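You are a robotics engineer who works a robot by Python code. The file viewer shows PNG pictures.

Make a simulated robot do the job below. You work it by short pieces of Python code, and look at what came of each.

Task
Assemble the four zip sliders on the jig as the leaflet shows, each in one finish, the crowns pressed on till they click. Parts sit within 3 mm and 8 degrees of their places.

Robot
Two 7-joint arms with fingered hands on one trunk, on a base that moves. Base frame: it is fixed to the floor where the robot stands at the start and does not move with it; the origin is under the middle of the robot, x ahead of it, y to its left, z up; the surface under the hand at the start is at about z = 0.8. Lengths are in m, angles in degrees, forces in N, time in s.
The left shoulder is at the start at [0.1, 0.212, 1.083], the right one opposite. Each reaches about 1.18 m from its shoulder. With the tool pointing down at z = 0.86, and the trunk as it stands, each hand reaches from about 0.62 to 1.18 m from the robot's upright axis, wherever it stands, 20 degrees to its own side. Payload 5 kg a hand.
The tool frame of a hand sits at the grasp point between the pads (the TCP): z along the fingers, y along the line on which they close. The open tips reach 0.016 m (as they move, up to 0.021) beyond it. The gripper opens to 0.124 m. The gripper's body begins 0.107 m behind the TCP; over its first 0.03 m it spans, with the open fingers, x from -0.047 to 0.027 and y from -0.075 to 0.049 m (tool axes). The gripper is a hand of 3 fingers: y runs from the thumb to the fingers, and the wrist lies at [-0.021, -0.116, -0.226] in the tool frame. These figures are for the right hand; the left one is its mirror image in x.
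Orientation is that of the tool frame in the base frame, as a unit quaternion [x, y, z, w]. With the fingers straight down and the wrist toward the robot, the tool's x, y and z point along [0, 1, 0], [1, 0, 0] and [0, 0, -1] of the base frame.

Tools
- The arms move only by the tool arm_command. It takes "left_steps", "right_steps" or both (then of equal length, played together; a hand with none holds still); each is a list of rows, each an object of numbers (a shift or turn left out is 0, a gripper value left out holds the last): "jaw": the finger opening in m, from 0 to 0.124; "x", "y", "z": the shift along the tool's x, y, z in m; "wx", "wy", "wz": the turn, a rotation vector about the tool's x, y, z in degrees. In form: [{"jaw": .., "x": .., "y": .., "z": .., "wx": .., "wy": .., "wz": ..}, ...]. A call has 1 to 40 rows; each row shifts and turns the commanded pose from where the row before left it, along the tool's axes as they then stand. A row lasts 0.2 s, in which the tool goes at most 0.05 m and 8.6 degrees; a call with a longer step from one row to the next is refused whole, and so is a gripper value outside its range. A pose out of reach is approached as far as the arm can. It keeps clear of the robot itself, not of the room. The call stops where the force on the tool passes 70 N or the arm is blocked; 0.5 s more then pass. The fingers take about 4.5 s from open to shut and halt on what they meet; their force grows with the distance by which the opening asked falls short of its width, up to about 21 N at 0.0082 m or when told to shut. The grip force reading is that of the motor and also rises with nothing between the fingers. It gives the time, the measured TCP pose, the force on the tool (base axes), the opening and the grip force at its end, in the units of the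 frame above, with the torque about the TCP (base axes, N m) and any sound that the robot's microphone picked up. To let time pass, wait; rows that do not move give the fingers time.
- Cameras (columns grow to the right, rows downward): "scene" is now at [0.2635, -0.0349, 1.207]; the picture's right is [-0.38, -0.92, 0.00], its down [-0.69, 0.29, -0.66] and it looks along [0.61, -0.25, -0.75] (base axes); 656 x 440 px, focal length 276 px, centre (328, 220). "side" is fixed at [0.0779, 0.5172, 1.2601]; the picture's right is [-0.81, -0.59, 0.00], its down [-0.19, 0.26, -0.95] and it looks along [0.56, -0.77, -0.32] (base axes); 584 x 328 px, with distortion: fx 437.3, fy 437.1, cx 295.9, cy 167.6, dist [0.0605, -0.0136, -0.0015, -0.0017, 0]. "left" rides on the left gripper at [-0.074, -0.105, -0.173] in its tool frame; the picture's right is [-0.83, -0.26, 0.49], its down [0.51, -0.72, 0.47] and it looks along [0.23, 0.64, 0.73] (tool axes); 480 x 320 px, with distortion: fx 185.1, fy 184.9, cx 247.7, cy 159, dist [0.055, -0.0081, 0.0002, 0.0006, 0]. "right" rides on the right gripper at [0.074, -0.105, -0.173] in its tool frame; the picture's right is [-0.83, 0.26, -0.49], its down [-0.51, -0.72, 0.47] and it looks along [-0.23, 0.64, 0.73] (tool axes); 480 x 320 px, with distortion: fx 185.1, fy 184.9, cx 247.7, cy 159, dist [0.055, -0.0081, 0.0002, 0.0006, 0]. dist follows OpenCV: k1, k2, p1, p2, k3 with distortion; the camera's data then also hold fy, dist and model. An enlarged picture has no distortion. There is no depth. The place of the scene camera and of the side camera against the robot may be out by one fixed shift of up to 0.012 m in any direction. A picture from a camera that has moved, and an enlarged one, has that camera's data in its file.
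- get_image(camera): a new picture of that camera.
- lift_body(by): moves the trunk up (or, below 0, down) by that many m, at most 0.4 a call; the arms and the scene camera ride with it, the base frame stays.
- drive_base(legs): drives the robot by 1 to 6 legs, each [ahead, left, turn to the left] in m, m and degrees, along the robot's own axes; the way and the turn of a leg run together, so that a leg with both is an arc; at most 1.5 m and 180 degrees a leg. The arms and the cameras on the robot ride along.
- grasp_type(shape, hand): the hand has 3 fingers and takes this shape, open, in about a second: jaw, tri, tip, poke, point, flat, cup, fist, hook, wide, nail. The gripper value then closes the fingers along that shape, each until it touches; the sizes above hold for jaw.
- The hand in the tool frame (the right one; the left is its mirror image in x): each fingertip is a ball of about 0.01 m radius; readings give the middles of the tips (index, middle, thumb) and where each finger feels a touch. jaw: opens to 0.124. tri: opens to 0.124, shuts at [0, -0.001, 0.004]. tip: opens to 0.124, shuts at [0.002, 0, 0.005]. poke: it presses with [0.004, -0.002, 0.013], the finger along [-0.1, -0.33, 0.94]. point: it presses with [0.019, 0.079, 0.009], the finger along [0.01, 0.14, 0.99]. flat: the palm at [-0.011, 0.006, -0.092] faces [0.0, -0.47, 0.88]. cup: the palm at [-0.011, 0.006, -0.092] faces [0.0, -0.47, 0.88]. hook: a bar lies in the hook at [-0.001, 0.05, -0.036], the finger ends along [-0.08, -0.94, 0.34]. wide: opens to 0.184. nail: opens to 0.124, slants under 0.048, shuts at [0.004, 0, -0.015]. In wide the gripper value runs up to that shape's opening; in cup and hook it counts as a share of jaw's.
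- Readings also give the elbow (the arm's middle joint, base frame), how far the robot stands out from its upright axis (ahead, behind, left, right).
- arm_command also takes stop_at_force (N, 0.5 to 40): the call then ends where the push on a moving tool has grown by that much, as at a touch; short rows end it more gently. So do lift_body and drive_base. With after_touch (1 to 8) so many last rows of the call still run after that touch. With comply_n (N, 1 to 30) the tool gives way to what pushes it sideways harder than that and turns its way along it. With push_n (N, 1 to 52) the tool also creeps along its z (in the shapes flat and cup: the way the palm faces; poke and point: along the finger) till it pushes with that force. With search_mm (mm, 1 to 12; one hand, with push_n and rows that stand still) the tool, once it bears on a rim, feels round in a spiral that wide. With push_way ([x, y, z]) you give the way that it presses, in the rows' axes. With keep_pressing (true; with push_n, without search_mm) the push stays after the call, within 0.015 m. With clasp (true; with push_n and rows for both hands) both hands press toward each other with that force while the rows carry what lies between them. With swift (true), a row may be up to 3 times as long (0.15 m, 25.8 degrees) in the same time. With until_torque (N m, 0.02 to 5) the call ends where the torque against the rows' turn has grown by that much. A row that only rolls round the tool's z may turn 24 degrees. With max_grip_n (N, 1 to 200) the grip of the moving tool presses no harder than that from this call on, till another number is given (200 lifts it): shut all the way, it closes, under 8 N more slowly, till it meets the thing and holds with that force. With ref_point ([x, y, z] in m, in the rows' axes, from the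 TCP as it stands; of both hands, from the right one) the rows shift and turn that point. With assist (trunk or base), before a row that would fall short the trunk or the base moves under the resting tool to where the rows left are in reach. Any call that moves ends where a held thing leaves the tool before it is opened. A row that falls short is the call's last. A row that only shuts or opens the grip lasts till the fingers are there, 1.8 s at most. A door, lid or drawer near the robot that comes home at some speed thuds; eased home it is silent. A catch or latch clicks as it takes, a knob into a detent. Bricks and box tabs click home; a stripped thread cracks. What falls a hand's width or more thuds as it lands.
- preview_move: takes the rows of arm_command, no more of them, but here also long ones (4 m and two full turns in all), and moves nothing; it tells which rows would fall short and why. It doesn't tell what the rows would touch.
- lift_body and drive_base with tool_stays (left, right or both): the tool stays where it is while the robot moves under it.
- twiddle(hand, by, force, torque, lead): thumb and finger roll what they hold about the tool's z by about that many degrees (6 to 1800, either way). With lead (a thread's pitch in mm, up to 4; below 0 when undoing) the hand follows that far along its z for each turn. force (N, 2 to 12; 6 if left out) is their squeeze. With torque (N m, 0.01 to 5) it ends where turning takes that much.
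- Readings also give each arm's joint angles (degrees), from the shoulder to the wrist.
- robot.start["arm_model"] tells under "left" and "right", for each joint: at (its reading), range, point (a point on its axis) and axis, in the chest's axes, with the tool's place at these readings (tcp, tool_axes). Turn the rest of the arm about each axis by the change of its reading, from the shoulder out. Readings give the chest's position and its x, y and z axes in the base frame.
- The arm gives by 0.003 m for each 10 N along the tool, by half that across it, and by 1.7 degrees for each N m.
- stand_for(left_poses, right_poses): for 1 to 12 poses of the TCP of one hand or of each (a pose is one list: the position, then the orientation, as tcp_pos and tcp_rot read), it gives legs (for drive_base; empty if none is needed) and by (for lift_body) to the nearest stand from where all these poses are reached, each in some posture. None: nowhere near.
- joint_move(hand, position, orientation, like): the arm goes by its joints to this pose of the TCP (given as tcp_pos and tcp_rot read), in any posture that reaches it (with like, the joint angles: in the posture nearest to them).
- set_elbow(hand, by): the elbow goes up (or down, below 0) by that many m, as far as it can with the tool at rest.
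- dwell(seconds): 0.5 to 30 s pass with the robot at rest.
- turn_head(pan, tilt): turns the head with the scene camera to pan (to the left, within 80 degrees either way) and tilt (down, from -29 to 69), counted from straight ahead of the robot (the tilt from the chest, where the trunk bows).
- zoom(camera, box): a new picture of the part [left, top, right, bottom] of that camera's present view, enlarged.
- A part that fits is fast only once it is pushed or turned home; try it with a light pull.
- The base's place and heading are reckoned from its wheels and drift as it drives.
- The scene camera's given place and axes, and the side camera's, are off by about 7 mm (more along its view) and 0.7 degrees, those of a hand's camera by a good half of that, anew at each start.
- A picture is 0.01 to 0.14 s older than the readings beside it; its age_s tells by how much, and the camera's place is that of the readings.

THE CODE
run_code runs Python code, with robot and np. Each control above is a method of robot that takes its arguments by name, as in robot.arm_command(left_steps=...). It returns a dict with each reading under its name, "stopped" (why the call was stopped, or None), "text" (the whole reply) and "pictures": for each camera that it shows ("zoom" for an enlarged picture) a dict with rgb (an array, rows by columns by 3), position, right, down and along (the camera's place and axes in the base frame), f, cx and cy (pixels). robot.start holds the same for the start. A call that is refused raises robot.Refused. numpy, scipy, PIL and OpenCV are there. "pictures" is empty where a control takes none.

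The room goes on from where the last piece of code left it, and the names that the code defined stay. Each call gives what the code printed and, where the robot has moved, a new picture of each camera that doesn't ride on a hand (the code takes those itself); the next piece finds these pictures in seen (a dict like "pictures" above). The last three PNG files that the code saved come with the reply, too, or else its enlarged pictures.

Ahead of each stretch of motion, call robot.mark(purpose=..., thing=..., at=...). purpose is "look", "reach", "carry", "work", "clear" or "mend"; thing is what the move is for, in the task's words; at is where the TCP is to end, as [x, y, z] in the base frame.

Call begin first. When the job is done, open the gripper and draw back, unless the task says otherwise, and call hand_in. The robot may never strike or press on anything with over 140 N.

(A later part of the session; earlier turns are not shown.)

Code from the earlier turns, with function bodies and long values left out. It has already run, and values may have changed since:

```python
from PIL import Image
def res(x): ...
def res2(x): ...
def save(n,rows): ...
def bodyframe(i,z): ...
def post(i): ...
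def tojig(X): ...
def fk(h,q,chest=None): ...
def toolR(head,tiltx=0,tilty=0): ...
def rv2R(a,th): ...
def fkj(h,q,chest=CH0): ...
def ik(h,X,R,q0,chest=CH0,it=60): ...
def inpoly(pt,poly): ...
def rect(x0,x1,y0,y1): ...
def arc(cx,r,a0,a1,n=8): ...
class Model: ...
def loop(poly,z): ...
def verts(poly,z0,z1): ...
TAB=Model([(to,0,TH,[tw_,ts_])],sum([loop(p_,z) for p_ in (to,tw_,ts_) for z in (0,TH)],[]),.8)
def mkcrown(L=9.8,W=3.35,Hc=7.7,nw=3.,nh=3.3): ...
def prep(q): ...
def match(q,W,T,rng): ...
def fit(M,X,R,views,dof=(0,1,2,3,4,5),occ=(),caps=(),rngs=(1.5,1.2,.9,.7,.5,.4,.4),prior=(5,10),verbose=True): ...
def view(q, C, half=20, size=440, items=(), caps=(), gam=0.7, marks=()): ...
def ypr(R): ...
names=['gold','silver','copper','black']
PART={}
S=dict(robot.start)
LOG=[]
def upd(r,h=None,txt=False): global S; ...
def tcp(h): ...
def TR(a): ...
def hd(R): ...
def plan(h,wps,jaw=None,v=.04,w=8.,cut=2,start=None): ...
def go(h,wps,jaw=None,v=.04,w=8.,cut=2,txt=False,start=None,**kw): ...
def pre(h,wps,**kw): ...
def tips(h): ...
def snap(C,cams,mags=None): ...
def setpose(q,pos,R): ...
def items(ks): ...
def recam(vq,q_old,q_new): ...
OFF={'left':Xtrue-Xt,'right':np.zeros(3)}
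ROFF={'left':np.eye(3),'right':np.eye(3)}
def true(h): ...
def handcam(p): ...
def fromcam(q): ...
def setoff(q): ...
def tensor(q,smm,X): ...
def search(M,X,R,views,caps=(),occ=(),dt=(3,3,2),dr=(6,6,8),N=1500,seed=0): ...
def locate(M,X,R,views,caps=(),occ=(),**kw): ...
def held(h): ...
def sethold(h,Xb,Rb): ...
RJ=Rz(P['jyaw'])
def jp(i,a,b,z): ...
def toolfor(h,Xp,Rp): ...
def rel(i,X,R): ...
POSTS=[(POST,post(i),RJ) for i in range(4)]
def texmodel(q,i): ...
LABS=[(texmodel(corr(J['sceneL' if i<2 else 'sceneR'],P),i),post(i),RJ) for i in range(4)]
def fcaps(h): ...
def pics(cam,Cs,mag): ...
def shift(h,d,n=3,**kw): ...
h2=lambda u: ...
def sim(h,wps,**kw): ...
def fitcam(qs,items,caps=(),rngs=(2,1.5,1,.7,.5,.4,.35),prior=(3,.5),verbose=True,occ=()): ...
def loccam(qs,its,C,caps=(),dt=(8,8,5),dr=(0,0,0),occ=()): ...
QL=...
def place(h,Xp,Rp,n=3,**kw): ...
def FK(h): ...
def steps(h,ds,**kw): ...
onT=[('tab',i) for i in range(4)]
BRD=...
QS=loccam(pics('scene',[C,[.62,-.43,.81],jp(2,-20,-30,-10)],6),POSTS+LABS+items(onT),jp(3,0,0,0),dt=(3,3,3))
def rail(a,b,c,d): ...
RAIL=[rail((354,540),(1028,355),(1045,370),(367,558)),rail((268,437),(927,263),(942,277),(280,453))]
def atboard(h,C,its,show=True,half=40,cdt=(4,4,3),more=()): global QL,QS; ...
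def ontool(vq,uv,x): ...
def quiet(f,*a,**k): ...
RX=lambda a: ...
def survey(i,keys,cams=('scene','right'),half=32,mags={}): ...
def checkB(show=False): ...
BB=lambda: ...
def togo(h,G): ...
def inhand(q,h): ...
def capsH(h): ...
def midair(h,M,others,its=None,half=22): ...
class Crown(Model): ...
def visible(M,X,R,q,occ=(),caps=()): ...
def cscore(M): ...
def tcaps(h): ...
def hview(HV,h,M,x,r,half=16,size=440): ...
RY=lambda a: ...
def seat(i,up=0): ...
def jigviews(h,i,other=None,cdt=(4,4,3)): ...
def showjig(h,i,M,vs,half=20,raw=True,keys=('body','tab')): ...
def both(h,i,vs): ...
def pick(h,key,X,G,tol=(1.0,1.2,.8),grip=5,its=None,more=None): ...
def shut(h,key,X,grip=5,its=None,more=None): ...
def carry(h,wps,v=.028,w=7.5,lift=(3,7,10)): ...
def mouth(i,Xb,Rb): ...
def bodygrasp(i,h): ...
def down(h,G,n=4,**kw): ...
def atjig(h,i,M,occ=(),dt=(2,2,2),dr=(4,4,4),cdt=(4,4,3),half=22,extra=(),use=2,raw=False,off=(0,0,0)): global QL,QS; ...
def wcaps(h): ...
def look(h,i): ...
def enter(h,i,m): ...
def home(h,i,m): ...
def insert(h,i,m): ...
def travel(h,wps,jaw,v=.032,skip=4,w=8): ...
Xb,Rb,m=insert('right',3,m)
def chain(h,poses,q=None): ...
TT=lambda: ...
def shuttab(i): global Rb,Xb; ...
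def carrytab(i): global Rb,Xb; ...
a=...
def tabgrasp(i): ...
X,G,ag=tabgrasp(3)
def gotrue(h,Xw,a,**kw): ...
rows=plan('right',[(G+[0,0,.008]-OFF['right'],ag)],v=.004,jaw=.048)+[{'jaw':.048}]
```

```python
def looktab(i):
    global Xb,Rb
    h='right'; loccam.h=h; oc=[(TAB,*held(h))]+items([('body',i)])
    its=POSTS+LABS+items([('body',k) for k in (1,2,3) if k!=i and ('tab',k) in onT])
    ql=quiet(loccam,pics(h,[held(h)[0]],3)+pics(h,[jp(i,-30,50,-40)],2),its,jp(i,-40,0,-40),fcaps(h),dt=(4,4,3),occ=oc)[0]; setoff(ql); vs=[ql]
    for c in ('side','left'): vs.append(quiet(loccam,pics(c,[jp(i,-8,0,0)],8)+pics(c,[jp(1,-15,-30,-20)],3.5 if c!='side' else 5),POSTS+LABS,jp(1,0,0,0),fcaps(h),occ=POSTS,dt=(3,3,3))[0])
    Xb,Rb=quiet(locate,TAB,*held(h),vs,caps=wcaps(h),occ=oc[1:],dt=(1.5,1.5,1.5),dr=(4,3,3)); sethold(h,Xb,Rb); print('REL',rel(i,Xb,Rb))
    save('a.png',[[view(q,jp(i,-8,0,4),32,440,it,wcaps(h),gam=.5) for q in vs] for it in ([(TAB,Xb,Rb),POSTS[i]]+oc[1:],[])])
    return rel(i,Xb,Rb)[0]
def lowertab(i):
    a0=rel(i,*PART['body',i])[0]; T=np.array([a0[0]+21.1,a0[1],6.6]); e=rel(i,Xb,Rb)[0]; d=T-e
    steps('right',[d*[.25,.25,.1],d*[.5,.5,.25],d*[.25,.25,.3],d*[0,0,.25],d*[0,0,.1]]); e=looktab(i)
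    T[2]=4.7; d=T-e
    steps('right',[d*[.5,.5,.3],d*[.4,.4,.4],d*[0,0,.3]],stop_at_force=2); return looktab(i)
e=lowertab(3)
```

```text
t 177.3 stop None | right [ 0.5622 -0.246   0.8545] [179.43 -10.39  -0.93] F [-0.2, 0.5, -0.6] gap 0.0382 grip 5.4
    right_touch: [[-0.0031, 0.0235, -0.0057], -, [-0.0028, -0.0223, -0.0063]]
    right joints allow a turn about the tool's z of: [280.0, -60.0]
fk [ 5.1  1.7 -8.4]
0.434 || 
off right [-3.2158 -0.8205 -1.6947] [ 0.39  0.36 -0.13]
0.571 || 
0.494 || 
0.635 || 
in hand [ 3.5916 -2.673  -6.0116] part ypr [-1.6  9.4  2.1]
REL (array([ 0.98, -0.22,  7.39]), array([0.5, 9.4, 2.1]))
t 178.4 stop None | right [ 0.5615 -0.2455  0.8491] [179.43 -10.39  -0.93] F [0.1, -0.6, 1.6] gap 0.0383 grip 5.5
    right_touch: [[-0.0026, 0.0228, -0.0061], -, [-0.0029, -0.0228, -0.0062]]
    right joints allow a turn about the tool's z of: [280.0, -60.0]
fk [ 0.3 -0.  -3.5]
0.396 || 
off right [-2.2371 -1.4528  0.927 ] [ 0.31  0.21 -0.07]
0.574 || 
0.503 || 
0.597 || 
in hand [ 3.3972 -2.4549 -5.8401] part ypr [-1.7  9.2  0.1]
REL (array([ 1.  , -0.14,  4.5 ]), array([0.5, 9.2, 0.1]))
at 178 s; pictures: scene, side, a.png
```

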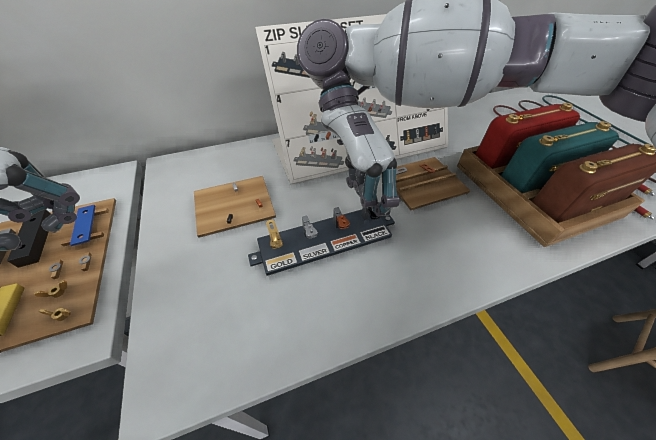

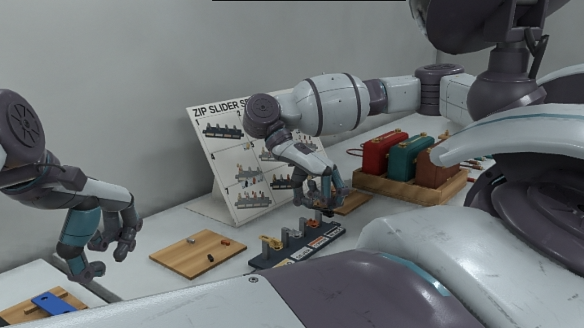

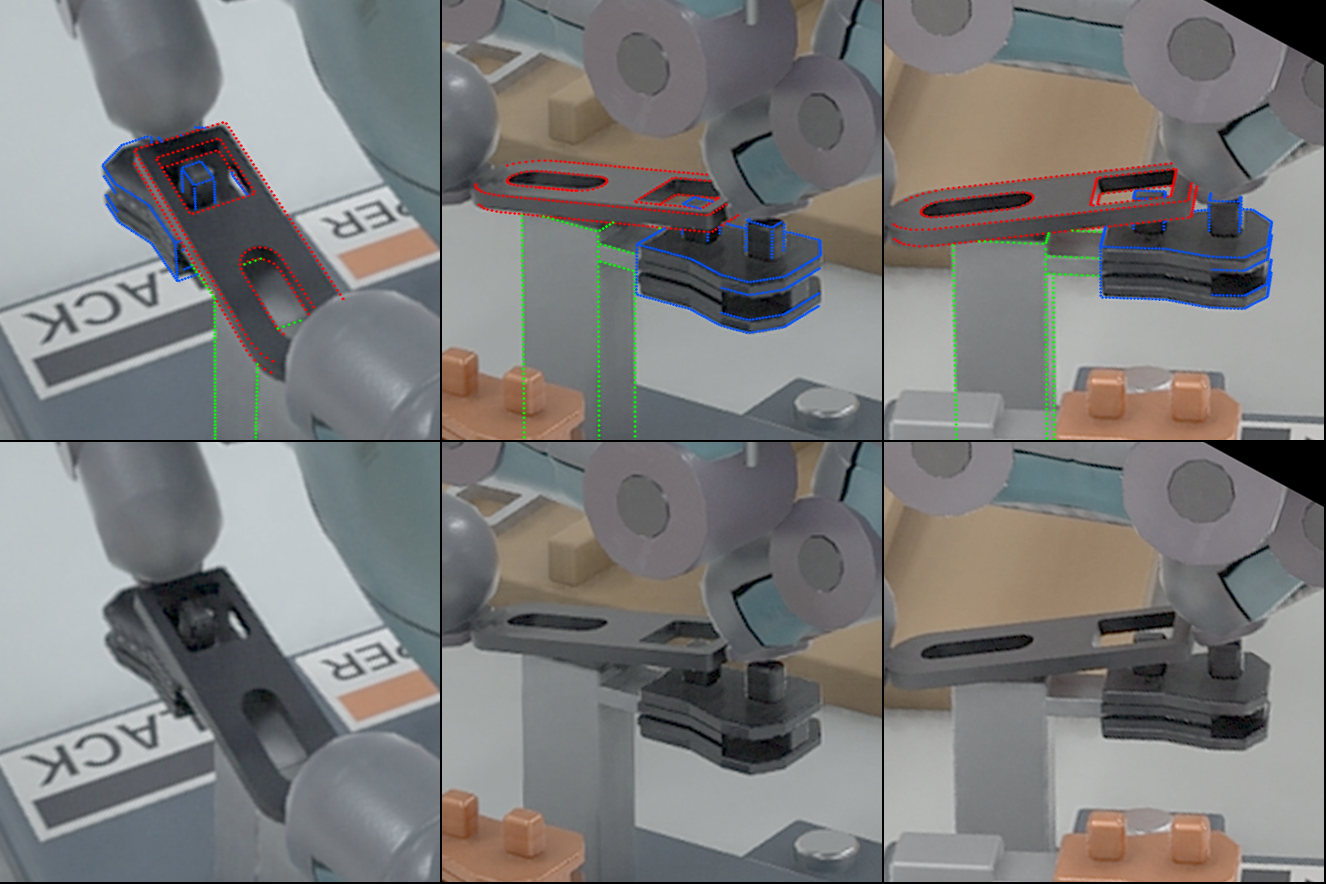

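```python
def releasetab(i):
    robot.mark(purpose='clear',thing=names[i]+' pull tab',at=(tcp('right')[0]+[0,0,.05]).tolist())
    upd(robot.arm_command(right_steps=[{'jaw':.047}]),'right'); print(S['right_fingertips'])
    PART['tab',i]=(jp(i,.7,0,2.3),RJ)
    survey(i,['tab','body'],('right','side','left'),mags={'right':3,'side':8,'left':8})
releasetab(3)
```

```text
t 179.6 stop None | right [ 0.5615 -0.2456  0.8488] [179.43 -10.39  -0.93] F [-0.6, -0.7, 0.8] gap 0.0472 grip 0.0
    left_mean force: [0.06, -0.04, 0.14]
    right_mean force: [0.25, -0.1, 0.29]
    right joints allow a turn about the tool's z of: [280.0, -60.0]
[[0.004, 0.033, -0.0142], [-0.0115, -0.0049, -0.0577], [0.0031, -0.0333, -0.0162]]
0.413 || 
off right [-2.1269 -1.1983  1.1966] [0.22 0.22 0.01]
0.543 || 
0.37 || 
off left [-0.2767 -4.9864  1.162 ] [ 0.03 -0.34 -0.  ]
0.6 || 
tab (array([0.9 , 0.17, 2.58]), array([0.9, 0. , 0.3]))
0.515 || 
body (array([-20.  ,  -0.08,  -5.25]), array([ 0.5, -1.1,  1.2]))
at 180 s; pictures: scene, side, a.png
```

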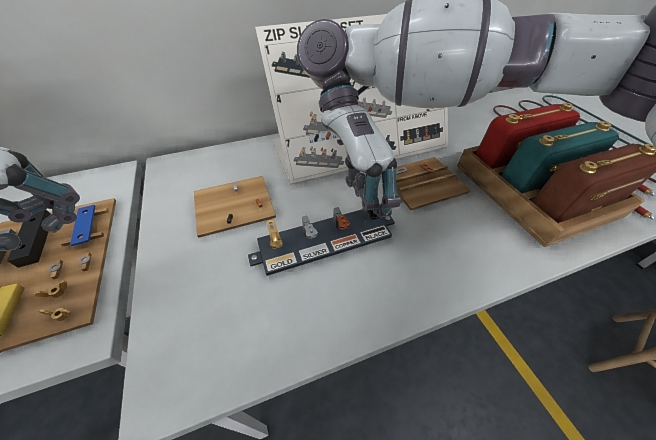

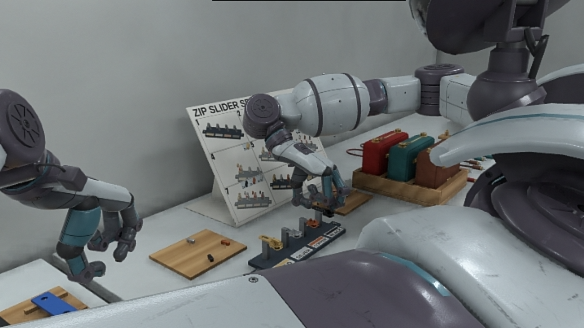

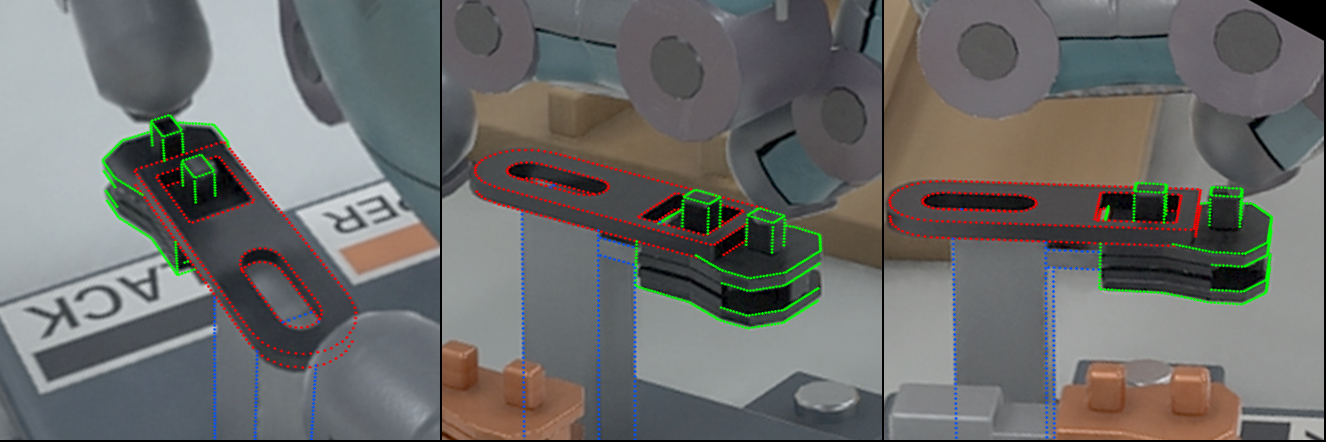

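```python
def leave(h,wps,jaw,lift,v=.028,w=8):
    X,R=tcp(h); L=np.array(lift)@RJ.T/1000; rows=[dict(zip('xyz',map(float,R.T@k))) for k in L]
    r2=plan(h,wps,v=v,w=w,start=(X+L.sum(0),R),jaw=jaw); rows+=r2
    pv=robot.preview_move(**{h+'_steps':rows})['text']
    if not pv.startswith('every row'): print(pv); return False
    r=upd(robot.arm_command(**{h+'_steps':rows}),h); print(S[h+'_joint angles'],S[h+'_elbow'],S[h+'_fingertips']); return r['stopped'] is None
_hd=hd
def hd(R):
    a=_hd(R)
    if a[0]<-160: a[0]+=360
    return a
X,G,ag=tabgrasp(1); Xt,Rt=tcp('right'); OFF['right']=np.zeros(3); ROFF['right']=np.eye(3)
robot.mark(purpose='reach',thing='silver pull tab',at=G.tolist())
if leave('right',[(Xt+[.005,0,.07],hd(Rt)),(G+[-.01,0,.11],ag),(G+[0,0,.018],ag)],.048,[(1,0,1.5),(1,0,5),(0,0,9)]):
    quiet(atboard,'right',X,TT(),more=[jp(3,0,-40,-30)],half=60); togo('right',G)
```

```text
t 184.1 stop None | right [ 0.6703 -0.3859  0.8211] [91.37 -0.8   0.22] F [0.3, -0.2, 0.6] gap 0.0484 grip 0.1
    right joints allow a turn about the tool's z of: [210.0, -120.0]
[129.7, 71.8, -100.0, 96.6, 127.1, -70.7, -75.2] [0.2832, -0.6557, 1.0938] [[0.0035, 0.0349, -0.0136], [-0.0121, -0.0038, -0.0568], [0.0025, -0.0353, -0.0163]]
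0.314 | 0.65 || off right [-0.0899 -0.1338 -1.217 ] [0.04 0.05 0.04] TRUE [ 0.6702 -0.386   0.8199] [91.4 -0.8  0.3]
to go (level tool axes) [ 0.68 -0.97 17.08]
at 184 s; pictures: scene, side, a.png
```

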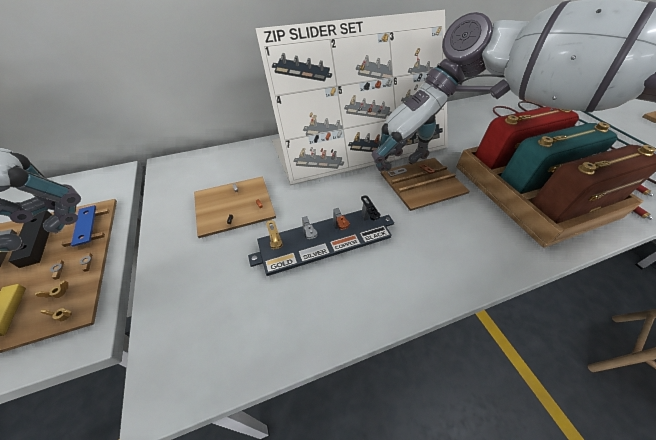

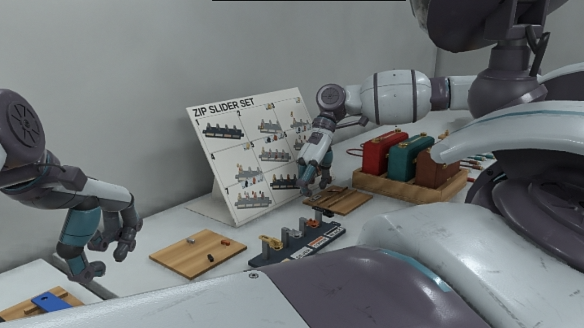

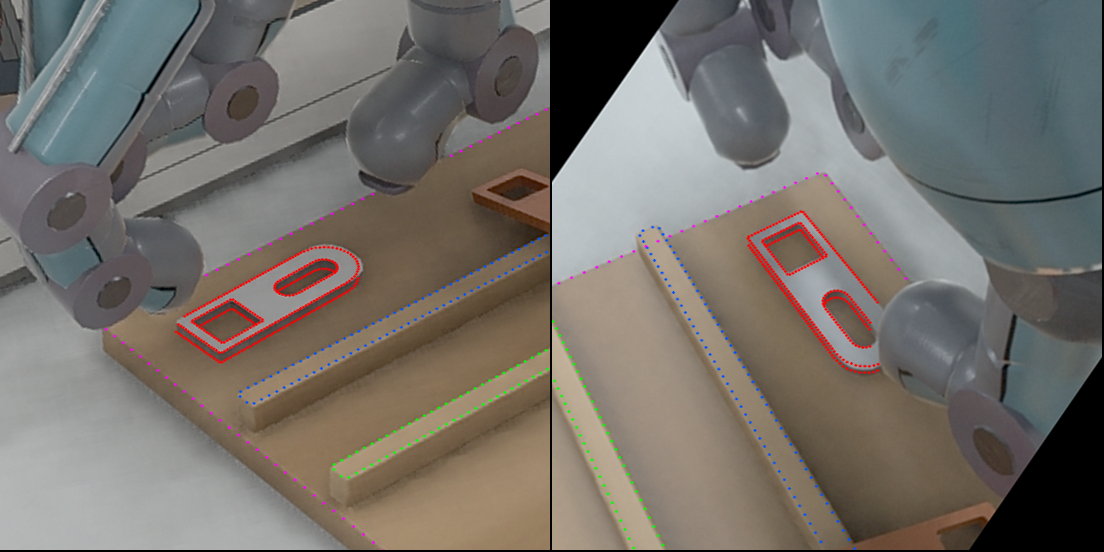

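```python
d=G+[0,.0003,.0012]-true('right')[0]; R=true('right')[1]
upd(robot.arm_command(right_steps=[dict(zip('xyz',map(float,R.T@(d*[a,a,b]))),wx=-.7*a) for a,b in ((.5,.15),(.4,.35),(.1,.35),(0,.15))],stop_at_force=3),'right')
upd(robot.arm_command(right_steps=[{}]*6,push_n=3),'right'); print(S['right_fingertips'],S['right_torque'])
quiet(atboard,'right',X,TT(),more=[jp(3,0,-40,-30)],half=50); e=togo('right',G)
```

```text
t 185.3 stop None | right [ 0.6708 -0.3876  0.8053] [91.49 -1.37 -0.13] F [-0.6, -0.2, -0.5] gap 0.0484 grip 0.1
    right joints allow a turn about the tool's z of: [210.0, -120.0]
t 186.7 stop None | right [ 0.6703 -0.3855  0.8026] [91.49 -1.6  -0.02] F [-1.5, 0.2, 2.4] gap 0.0482 grip 0.0
    left_mean force: [-0.16, -0.09, 0.24]
    right_mean force: [-0.28, 0.05, 1.91]
    right_touch: [[0.008, 0.0288, -0.0046], -, [0.003, -0.035, -0.0057]]
    right joints allow a turn about the tool's z of: [210.0, -120.0]
[[0.003, 0.0347, -0.0153], [-0.0121, -0.0038, -0.0568], [0.0031, -0.0351, -0.0168]] [0.02, 0.01, 0.02]
0.344 | 0.655 || off right [-0.3807 -0.4189 -0.5848] [-0.02  0.18 -0.08] TRUE [ 0.6699 -0.3859  0.802 ] [91.4 -1.6  0.2]
to go (level tool axes) [ 0.39 -1.1  -0.78]
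at 187 s; pictures: scene, side, a.png
```

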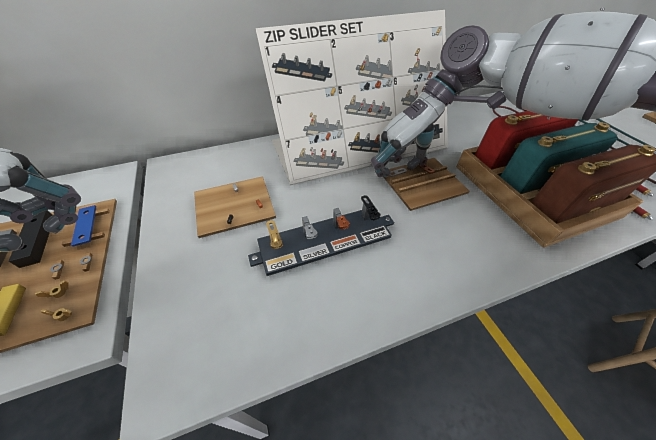

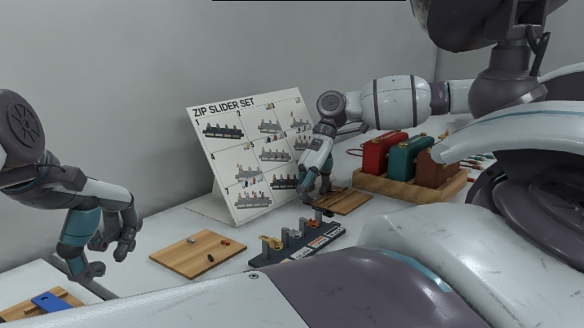

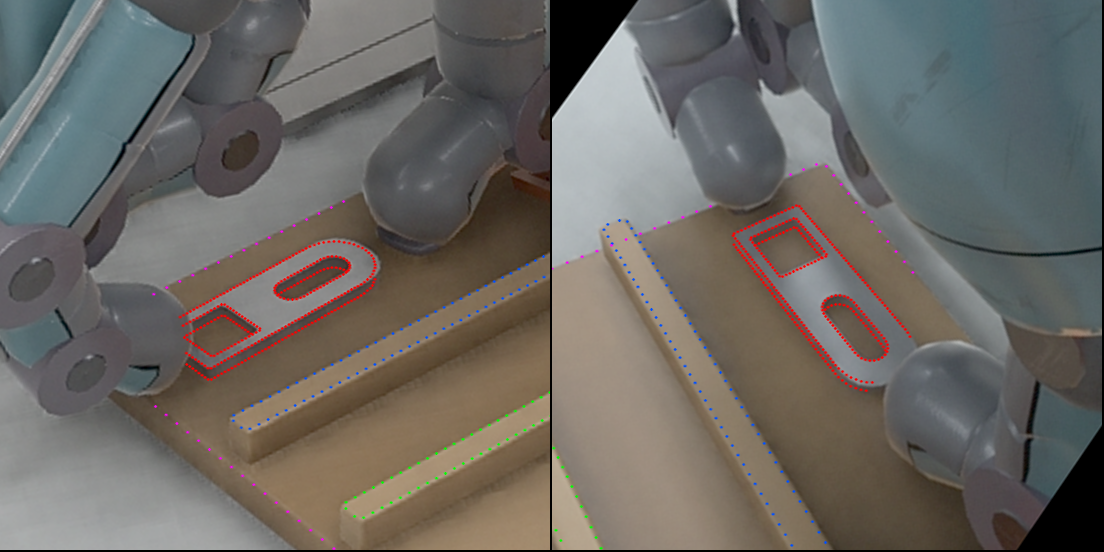

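```python
survey(1,['body'],('scene','side','left'),mags={'side':8,'left':7})
def carrytab(i):
    global Xb,Rb
    robot.mark(purpose='carry',thing=names[i]+' pull tab',at=jp(i,-2,3,0).tolist())
    steps('right',[(0,0,3),(0,0,7),(0,0,8),(0,0,6)])
    quiet(atboard,'right',X,TT(),more=[jp(3,0,-40,-30)],show=False)
    Xb,Rb=locate(TAB,*held('right'),[QS[0],QL[0]],caps=fcaps('right'),dt=(2,2,2),dr=(15,6,8)); sethold('right',Xb,Rb)
    save('a.png',[[view(q,X+[0,0,.015],45,550,[(TAB,Xb,Rb)],fcaps('right'),gam=.55) for q in (QS[0],QL[0])]])
    if S['right_finger_gap']<.033 or abs(ypr(Rb)[2])>12: print('HOLD?'); return
    OFF['right']=np.array([-.003,-.001,0]); ROFF['right']=np.eye(3)
    Xg,ag=toolfor('right',jp(i,.9,0,16),RJ@RY(8.3)); ag[0]%=360; print(Xg,ag); Xt,Rt=tcp('right')
    if carry('right',[(Xt+[-.03,.01,.095],hd(Rt)+[8,0,0]),(Xg+[0,0,.055],ag),(Xg,ag)],lift=(),v=.028):
        Xb,Rb=quiet(atjig,'right',i,TAB,occ=items([('body',i)]),cdt=(7,7,5),dr=(10,5,5),half=32,extra=('side','left'),use=4,off=(-10,0,-3))
shuttab(1)
if S['right_finger_gap']>.033: carrytab(1)
```

```text
0.652 || 
0.556 || 
0.451 || 
off left [ 0.0223 -4.7115  1.328 ] [ 0.05 -0.17 -0.02]
0.573 || 
body (array([-20.23,  -0.06,  -5.7 ]), array([ 1.1,  0.6, -0.3]))
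t 188.4 stop None | right [ 0.6701 -0.3855  0.8026] [91.49 -1.6  -0.02] F [0.1, -0.7, 2.7] gap 0.0385 grip 4.8
    left_mean force: [0.13, 0.18, 0.01]
    right_mean force: [0.01, -0.68, 3.05]
    right_touch: [[0.0002, 0.0236, -0.0063], -, [-0.0025, -0.0233, -0.0063]]
    right joints allow a turn about the tool's z of: [210.0, -120.0]
[[0.0043, 0.0291, -0.0139], [-0.0115, -0.0052, -0.0664], [0.0033, -0.0309, -0.0174]] [0.02, 0.01, 0.02]
0.362 | 0.648 || off right [-0.1655 -0.327  -0.2615] [-0.01  0.1  -0.03] TRUE [ 0.6699 -0.3858  0.8023] [91.5 -1.6  0.1]
search [ 1.1  0.   0.   0.   0.  -0.7] 0.517
fit n [271, 276] med 0.032 moved [ 0.1081  0.0686 -0.248 ] [0.2 1.  0.7]
in hand [ 3.2817 -2.5262 -5.4843] part ypr [-88.4   0.9  -0.1]
t 189.6 stop None | right [ 0.6694 -0.3847  0.8254] [91.49 -1.6  -0.02] F [-0.4, -0.4, -0.1] gap 0.038 grip 4.5
    right_touch: [[-0.0031, 0.0231, -0.0062], -, [-0.0015, -0.0219, -0.0065]]
    right joints allow a turn about the tool's z of: [210.0, -120.0]
fk [-0.2  0.9 22.5]
0.296 | 0.657 || off right [ 0.4972 -0.7956 -0.1516] [-0.06 -0.04 -0.08] TRUE [ 0.6699 -0.3855  0.8252] [91.4 -1.5 -0.1]
search [ 0.5  0.6 -1.4  0.8 -1.5 -1. ] 0.481
fit n [270, 280] med 0.032 moved [-0.0404  0.0333 -0.0448] [-0.6  0.1  0. ]
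in hand [ 2.7228 -2.983  -4.022 ] part ypr [-89.4  -0.5   0.2]
[ 0.5665 -0.1266  0.8633] [178.7208 -10.387    0.0121]
t 193.4 stop None | right [ 0.5679 -0.1287  0.8637] [178.53 -10.63   0.06] F [0.3, 0.8, 0.8] gap 0.038 grip 4.8
    right_touch: [[-0.003, 0.0235, -0.0061], -, [-0.0018, -0.0214, -0.0056]]
    right joints allow a turn about the tool's z of: [290.0, -70.0]
[[0.0036, 0.0288, -0.0136], [-0.0119, -0.004, -0.0695], [0.0031, -0.0305, -0.0168]] [127.2, 39.3, -93.6, 102.4, 134.1, -106.4, -110.0] [0.4925, -0.4849, 1.0885]
0.459 | 0.681 | 0.612 | 0.504 | 0.484 || off right [-3.137  -1.1991 -0.2318] [ 0.38  0.38 -0.12] in hand [ 3.4247 -2.3816 -5.7625] part ypr [-2.2  8.9  0.6] REL (array([ 2.03, -2.96, 17.91]), array([-0.1,  8.9,  0.6]))
at 193 s; pictures: scene, side, a.png
```

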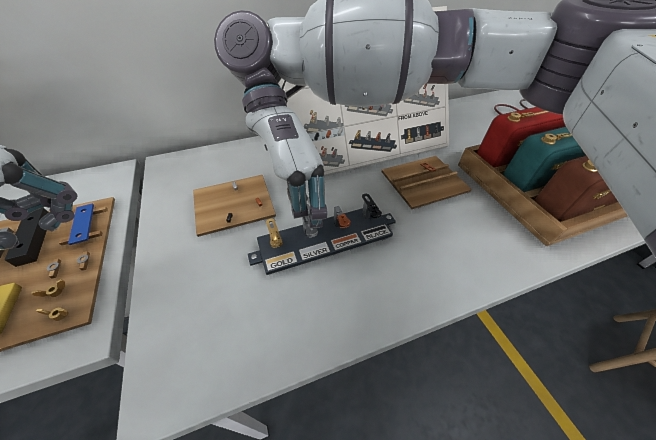

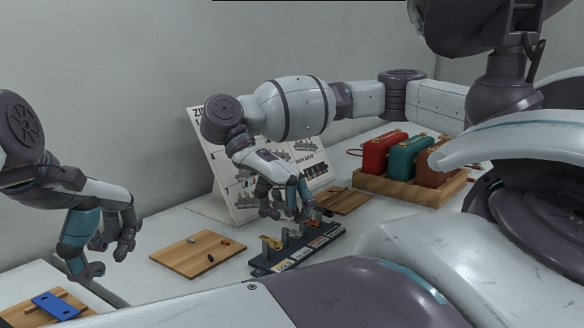

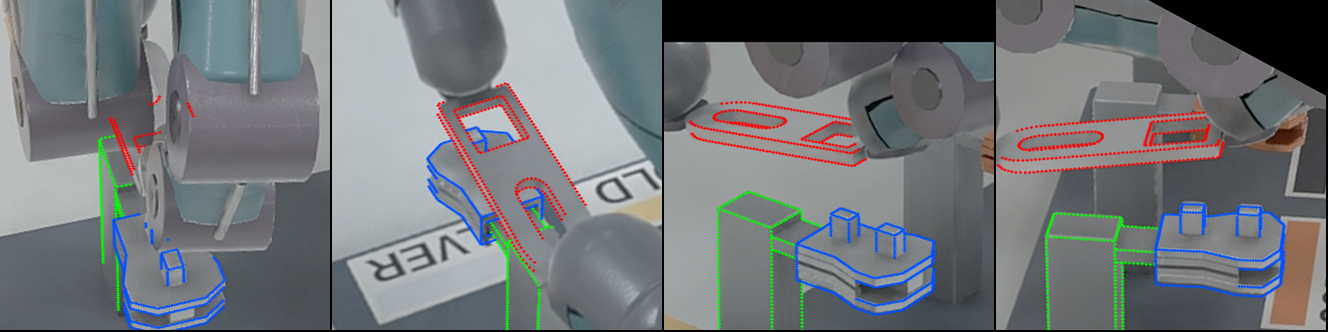

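```python
e=lowertab(1)
if abs(e[0]-.9)<.8 and abs(e[1])<.9 and e[2]<5.4: releasetab(1)
```

```text
t 194.7 stop None | right [ 0.5675 -0.1238  0.8533] [178.54 -10.55  -0.03] F [-0.1, -0.2, -0.9] gap 0.038 grip 5.5
    right_touch: [[-0.0035, 0.0224, -0.0062], -, [-0.0022, -0.0215, -0.0058]]
    right joints allow a turn about the tool's z of: [290.0, -70.0]
fk [ -1.1   2.4 -11.1]
0.399 || 
off right [-3.8672 -3.394  -0.5697] [ 0.32  0.39 -0.14]
0.601 || 
0.496 || 
0.563 || 
in hand [ 3.3996 -2.0799 -5.5751] part ypr [-2.4  8.8  0.5]
REL (array([ 0.46, -0.28,  7.05]), array([-0.2,  8.8,  0.5]))
t 195.6 stop None | right [ 0.5676 -0.1244  0.8507] [178.54 -10.55  -0.03] F [0.0, -0.4, -0.3] gap 0.038 grip 5.1
    right_touch: [[-0.0018, 0.023, -0.0059], -, [-0.0032, -0.0221, -0.0066]]
    right joints allow a turn about the tool's z of: [290.0, -70.0]
fk [-0.4  0.3 -2. ]
0.412 || 
off right [-4.008  -2.9366 -0.2591] [ 0.35  0.42 -0.16]
0.597 || 
0.524 || 
0.559 || 
in hand [ 3.3053 -2.2683 -5.6126] part ypr [-1.9  9.   0.9]
REL (array([ 0.62, -0.33,  4.76]), array([0.2, 9. , 0.9]))
t 196.8 stop None | right [ 0.5676 -0.1244  0.8508] [178.54 -10.55  -0.03] F [-0.1, 0.2, 0.7] gap 0.0471 grip 0.1
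    left_mean force: [0.13, -0.06, 0.14]
    right_mean force: [0.09, 0.09, -0.05]
    right joints allow a turn about the tool's z of: [290.0, -70.0]
[[0.0038, 0.034, -0.0142], [-0.0118, -0.0031, -0.0575], [0.0015, -0.0342, -0.0162]]
0.449 || 
off right [-3.9376 -2.8329  0.1266] [ 0.28  0.08 -0.12]
0.538 || 
0.316 || 
off left [-1.2432 -4.4649  2.3378] [ 0.04 -0.79 -0.01]
0.472 || 
tab (array([ 0.01, -0.16,  2.82]), array([ 0. , -0.3, -0.7]))
0.484 || 
body (array([-20.3 ,  -0.27,  -5.21]), array([ 1.5, -0.4, -1.1]))
at 197 s; pictures: scene, side, a.png
```

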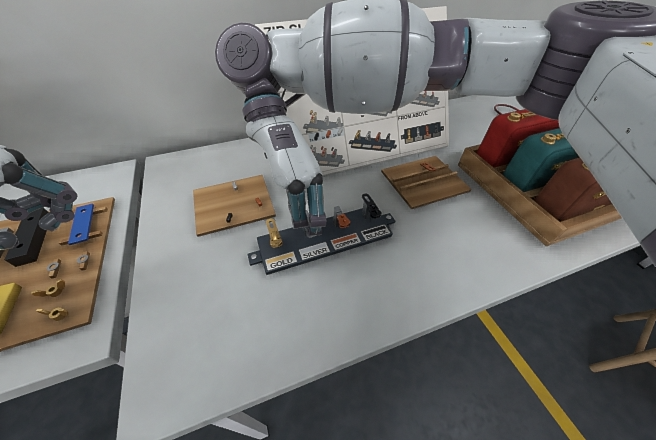

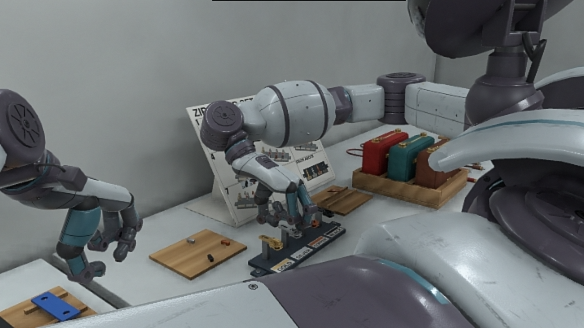

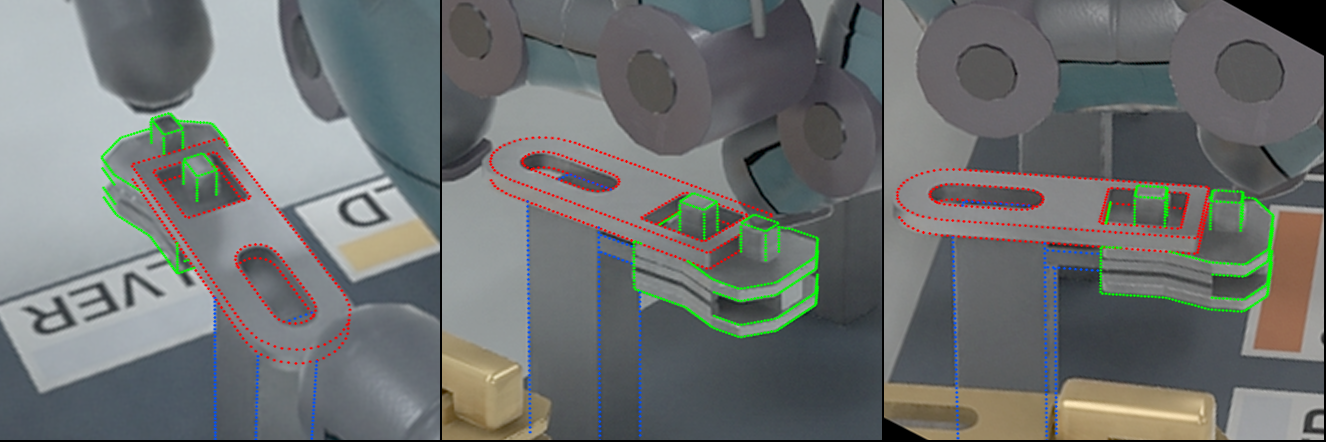

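```python
import inspect
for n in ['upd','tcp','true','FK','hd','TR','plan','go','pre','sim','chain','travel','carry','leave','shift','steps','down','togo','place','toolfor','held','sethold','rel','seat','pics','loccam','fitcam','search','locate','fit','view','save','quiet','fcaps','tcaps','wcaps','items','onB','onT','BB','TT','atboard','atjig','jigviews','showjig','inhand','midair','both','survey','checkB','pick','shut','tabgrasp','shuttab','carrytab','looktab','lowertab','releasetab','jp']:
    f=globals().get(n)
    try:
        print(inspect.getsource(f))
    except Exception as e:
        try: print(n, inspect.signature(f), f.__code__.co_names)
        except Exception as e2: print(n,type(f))
```

```text
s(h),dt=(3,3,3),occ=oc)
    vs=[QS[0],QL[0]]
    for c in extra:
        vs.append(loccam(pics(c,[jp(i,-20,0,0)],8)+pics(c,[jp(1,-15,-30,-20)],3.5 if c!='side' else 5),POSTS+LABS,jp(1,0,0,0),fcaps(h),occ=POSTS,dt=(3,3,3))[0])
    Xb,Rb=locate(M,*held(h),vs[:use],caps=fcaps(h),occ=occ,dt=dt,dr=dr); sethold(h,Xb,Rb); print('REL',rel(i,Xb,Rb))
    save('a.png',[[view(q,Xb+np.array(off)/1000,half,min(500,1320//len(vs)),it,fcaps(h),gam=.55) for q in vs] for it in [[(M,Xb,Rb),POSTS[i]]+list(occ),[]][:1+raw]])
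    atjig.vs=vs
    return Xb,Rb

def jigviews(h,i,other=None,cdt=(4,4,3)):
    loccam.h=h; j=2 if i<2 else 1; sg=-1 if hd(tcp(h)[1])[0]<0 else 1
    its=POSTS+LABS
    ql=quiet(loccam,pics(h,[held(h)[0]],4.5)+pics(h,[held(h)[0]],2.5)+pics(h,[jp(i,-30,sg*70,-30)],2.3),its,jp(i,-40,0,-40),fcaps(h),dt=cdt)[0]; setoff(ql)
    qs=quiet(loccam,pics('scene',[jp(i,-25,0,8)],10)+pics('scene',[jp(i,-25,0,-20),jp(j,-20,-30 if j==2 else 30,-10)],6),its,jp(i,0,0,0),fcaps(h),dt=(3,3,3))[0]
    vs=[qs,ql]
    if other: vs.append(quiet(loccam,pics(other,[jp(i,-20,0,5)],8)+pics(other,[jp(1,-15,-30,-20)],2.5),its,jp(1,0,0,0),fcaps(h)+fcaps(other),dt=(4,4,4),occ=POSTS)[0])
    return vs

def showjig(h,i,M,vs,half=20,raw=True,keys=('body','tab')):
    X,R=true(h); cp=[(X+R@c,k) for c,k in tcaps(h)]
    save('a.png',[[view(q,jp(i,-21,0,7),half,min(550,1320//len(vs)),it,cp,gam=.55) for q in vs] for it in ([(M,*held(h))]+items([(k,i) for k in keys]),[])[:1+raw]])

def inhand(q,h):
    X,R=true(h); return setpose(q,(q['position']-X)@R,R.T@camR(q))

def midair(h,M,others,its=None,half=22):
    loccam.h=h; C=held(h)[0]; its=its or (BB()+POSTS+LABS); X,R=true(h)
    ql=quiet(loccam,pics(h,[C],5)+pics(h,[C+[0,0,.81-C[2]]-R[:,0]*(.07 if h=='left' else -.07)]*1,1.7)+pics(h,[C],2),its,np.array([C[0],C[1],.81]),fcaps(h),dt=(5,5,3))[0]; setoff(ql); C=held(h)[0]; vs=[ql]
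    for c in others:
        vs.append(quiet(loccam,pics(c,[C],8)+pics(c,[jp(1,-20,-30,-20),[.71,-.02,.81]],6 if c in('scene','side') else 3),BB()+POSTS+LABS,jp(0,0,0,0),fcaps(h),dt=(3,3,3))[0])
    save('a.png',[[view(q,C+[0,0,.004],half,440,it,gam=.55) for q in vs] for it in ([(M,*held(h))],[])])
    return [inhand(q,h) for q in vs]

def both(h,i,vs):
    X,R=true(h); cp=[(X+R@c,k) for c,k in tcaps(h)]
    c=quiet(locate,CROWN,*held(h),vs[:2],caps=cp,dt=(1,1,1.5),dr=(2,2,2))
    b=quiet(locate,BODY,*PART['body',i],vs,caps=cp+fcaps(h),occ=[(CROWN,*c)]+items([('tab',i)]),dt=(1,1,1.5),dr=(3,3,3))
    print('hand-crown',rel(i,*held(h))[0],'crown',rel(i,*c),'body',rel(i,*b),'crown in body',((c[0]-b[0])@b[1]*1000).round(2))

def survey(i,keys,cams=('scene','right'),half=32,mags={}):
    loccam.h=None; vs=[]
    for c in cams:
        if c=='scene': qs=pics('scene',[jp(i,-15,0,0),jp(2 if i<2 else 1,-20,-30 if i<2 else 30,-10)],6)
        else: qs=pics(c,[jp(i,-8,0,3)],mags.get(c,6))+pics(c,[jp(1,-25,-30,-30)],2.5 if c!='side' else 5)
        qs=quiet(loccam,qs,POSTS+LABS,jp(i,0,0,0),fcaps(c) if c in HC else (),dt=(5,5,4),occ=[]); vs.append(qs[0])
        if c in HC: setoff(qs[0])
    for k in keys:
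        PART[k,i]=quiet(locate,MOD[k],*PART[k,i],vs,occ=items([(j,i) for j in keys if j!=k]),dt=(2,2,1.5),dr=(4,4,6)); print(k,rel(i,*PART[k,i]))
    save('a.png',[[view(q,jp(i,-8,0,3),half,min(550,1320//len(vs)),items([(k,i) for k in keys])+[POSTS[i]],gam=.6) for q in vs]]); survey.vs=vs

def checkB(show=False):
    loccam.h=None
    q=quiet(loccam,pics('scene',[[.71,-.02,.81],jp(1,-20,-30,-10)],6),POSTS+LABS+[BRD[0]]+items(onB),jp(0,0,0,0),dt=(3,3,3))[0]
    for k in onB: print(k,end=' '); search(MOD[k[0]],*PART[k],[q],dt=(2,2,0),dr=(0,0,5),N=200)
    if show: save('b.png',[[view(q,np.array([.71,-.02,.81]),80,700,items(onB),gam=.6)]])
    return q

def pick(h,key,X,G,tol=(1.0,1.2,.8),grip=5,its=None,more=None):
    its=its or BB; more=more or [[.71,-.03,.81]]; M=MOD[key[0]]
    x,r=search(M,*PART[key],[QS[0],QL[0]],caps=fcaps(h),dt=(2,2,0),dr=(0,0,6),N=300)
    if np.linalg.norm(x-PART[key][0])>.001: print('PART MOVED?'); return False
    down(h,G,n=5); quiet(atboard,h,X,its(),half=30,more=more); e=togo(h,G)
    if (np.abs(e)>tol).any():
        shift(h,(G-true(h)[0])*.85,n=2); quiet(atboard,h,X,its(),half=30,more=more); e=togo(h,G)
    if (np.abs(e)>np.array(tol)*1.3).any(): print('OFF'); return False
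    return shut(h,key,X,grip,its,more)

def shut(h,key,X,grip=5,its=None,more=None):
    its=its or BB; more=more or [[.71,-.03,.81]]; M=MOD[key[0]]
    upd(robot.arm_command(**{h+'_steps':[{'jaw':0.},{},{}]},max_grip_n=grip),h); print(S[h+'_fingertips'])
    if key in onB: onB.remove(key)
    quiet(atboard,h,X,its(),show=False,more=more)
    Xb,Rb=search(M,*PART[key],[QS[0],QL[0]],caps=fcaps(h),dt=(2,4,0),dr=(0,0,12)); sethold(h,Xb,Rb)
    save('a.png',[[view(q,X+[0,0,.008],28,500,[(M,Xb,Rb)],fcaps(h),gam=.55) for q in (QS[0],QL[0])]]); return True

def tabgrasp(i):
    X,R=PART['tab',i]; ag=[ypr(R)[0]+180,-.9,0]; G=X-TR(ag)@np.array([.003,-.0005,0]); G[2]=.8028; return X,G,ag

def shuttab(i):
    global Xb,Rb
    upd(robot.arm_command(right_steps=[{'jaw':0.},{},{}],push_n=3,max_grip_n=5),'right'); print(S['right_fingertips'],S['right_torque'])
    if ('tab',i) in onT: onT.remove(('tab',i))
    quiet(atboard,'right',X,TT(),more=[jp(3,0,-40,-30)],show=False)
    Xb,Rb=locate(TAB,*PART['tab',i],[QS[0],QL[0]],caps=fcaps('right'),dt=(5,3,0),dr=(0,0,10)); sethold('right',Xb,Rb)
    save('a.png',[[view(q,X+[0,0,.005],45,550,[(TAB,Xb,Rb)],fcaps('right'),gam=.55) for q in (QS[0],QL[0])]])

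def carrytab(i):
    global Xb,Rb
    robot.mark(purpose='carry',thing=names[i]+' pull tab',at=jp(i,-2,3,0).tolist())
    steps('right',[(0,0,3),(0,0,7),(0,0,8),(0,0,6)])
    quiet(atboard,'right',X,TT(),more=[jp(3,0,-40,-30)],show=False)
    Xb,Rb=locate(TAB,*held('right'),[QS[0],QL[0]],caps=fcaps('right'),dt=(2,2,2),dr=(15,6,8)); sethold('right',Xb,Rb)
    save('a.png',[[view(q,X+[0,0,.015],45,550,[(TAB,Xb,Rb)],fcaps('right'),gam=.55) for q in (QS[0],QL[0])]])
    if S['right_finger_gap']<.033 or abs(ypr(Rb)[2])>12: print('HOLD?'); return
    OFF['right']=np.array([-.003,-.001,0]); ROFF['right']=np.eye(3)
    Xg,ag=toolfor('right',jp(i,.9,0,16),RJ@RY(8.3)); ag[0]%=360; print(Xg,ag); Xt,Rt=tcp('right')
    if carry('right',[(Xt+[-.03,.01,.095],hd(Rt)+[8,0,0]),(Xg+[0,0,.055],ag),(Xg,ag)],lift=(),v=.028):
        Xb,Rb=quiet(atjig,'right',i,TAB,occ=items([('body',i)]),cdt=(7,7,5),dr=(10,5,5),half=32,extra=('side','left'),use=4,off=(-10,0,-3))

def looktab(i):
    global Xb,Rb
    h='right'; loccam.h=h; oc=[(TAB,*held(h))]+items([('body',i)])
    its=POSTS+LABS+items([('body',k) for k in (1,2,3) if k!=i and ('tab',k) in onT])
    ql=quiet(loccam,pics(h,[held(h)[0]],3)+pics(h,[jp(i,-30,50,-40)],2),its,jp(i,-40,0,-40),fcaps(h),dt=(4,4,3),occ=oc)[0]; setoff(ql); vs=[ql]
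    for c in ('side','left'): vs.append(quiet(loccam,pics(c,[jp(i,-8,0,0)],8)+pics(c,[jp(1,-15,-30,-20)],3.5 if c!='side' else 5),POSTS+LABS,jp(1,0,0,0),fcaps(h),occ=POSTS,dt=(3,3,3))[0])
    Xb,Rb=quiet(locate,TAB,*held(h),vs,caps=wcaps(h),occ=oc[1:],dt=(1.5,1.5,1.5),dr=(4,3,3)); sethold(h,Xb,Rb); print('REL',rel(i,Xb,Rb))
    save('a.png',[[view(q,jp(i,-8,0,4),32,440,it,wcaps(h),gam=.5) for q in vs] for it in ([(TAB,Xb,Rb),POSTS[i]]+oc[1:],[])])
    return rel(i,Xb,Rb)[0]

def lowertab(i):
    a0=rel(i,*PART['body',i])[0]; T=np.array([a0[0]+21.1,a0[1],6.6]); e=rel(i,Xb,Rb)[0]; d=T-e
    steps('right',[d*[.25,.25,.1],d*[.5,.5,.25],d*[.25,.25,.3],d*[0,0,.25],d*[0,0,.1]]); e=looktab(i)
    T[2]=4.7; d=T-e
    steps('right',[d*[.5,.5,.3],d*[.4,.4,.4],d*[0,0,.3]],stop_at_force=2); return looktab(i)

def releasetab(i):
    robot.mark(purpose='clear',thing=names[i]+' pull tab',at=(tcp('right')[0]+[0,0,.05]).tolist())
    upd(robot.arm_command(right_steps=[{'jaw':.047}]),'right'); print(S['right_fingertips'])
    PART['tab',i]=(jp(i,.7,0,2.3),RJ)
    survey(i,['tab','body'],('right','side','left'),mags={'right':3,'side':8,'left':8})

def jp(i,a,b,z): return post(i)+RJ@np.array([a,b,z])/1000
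at 197 s; pictures: none, as the robot has not moved
```

```python
loccam.h=None
Xc,Rc=PART['tab',2]
print(Xc,ypr(Rc))
qs=quiet(loccam,pics('scene',[Xc,jp(3,-20,0,-10)],6),RAIL+[BRD[1]]+POSTS+LABS,Xc,fcaps('right'),dt=(3,3,3))
qsd=quiet(loccam,pics('side',[Xc],10)+pics('side',[jp(1,-15,-30,-20)],5),RAIL+[BRD[1]]+POSTS+LABS,Xc,fcaps('right'),dt=(3,3,3))
X2,R2=locate(TAB,Xc+[0,.005,0],Rc,[qs[0],qsd[0]],dt=(4,6,2),dr=(3,5,10),occ=RAIL)
print(X2,ypr(R2))
sc=robot.get_image(camera='scene')['pictures']['scene']['rgb']
save('a.png',[[view(q,X2,45,600,it,gam=.6) for q in (qs[0],qsd[0])] for it in ([(TAB,X2,R2)]+RAIL,[])])
Image.fromarray(sc).resize((1312,880)).save('b.png')
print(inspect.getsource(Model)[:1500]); print(TAB.p.min(0),TAB.p.max(0))
```

```text
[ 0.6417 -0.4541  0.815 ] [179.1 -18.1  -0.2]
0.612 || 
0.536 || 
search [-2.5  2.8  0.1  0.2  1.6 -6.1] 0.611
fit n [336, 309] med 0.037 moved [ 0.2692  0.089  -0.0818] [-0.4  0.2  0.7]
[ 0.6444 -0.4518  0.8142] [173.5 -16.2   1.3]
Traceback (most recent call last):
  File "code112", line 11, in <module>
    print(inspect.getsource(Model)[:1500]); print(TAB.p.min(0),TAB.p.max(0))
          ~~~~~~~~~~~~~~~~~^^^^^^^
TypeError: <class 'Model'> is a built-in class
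at 197 s; pictures: a.png, b.png
```

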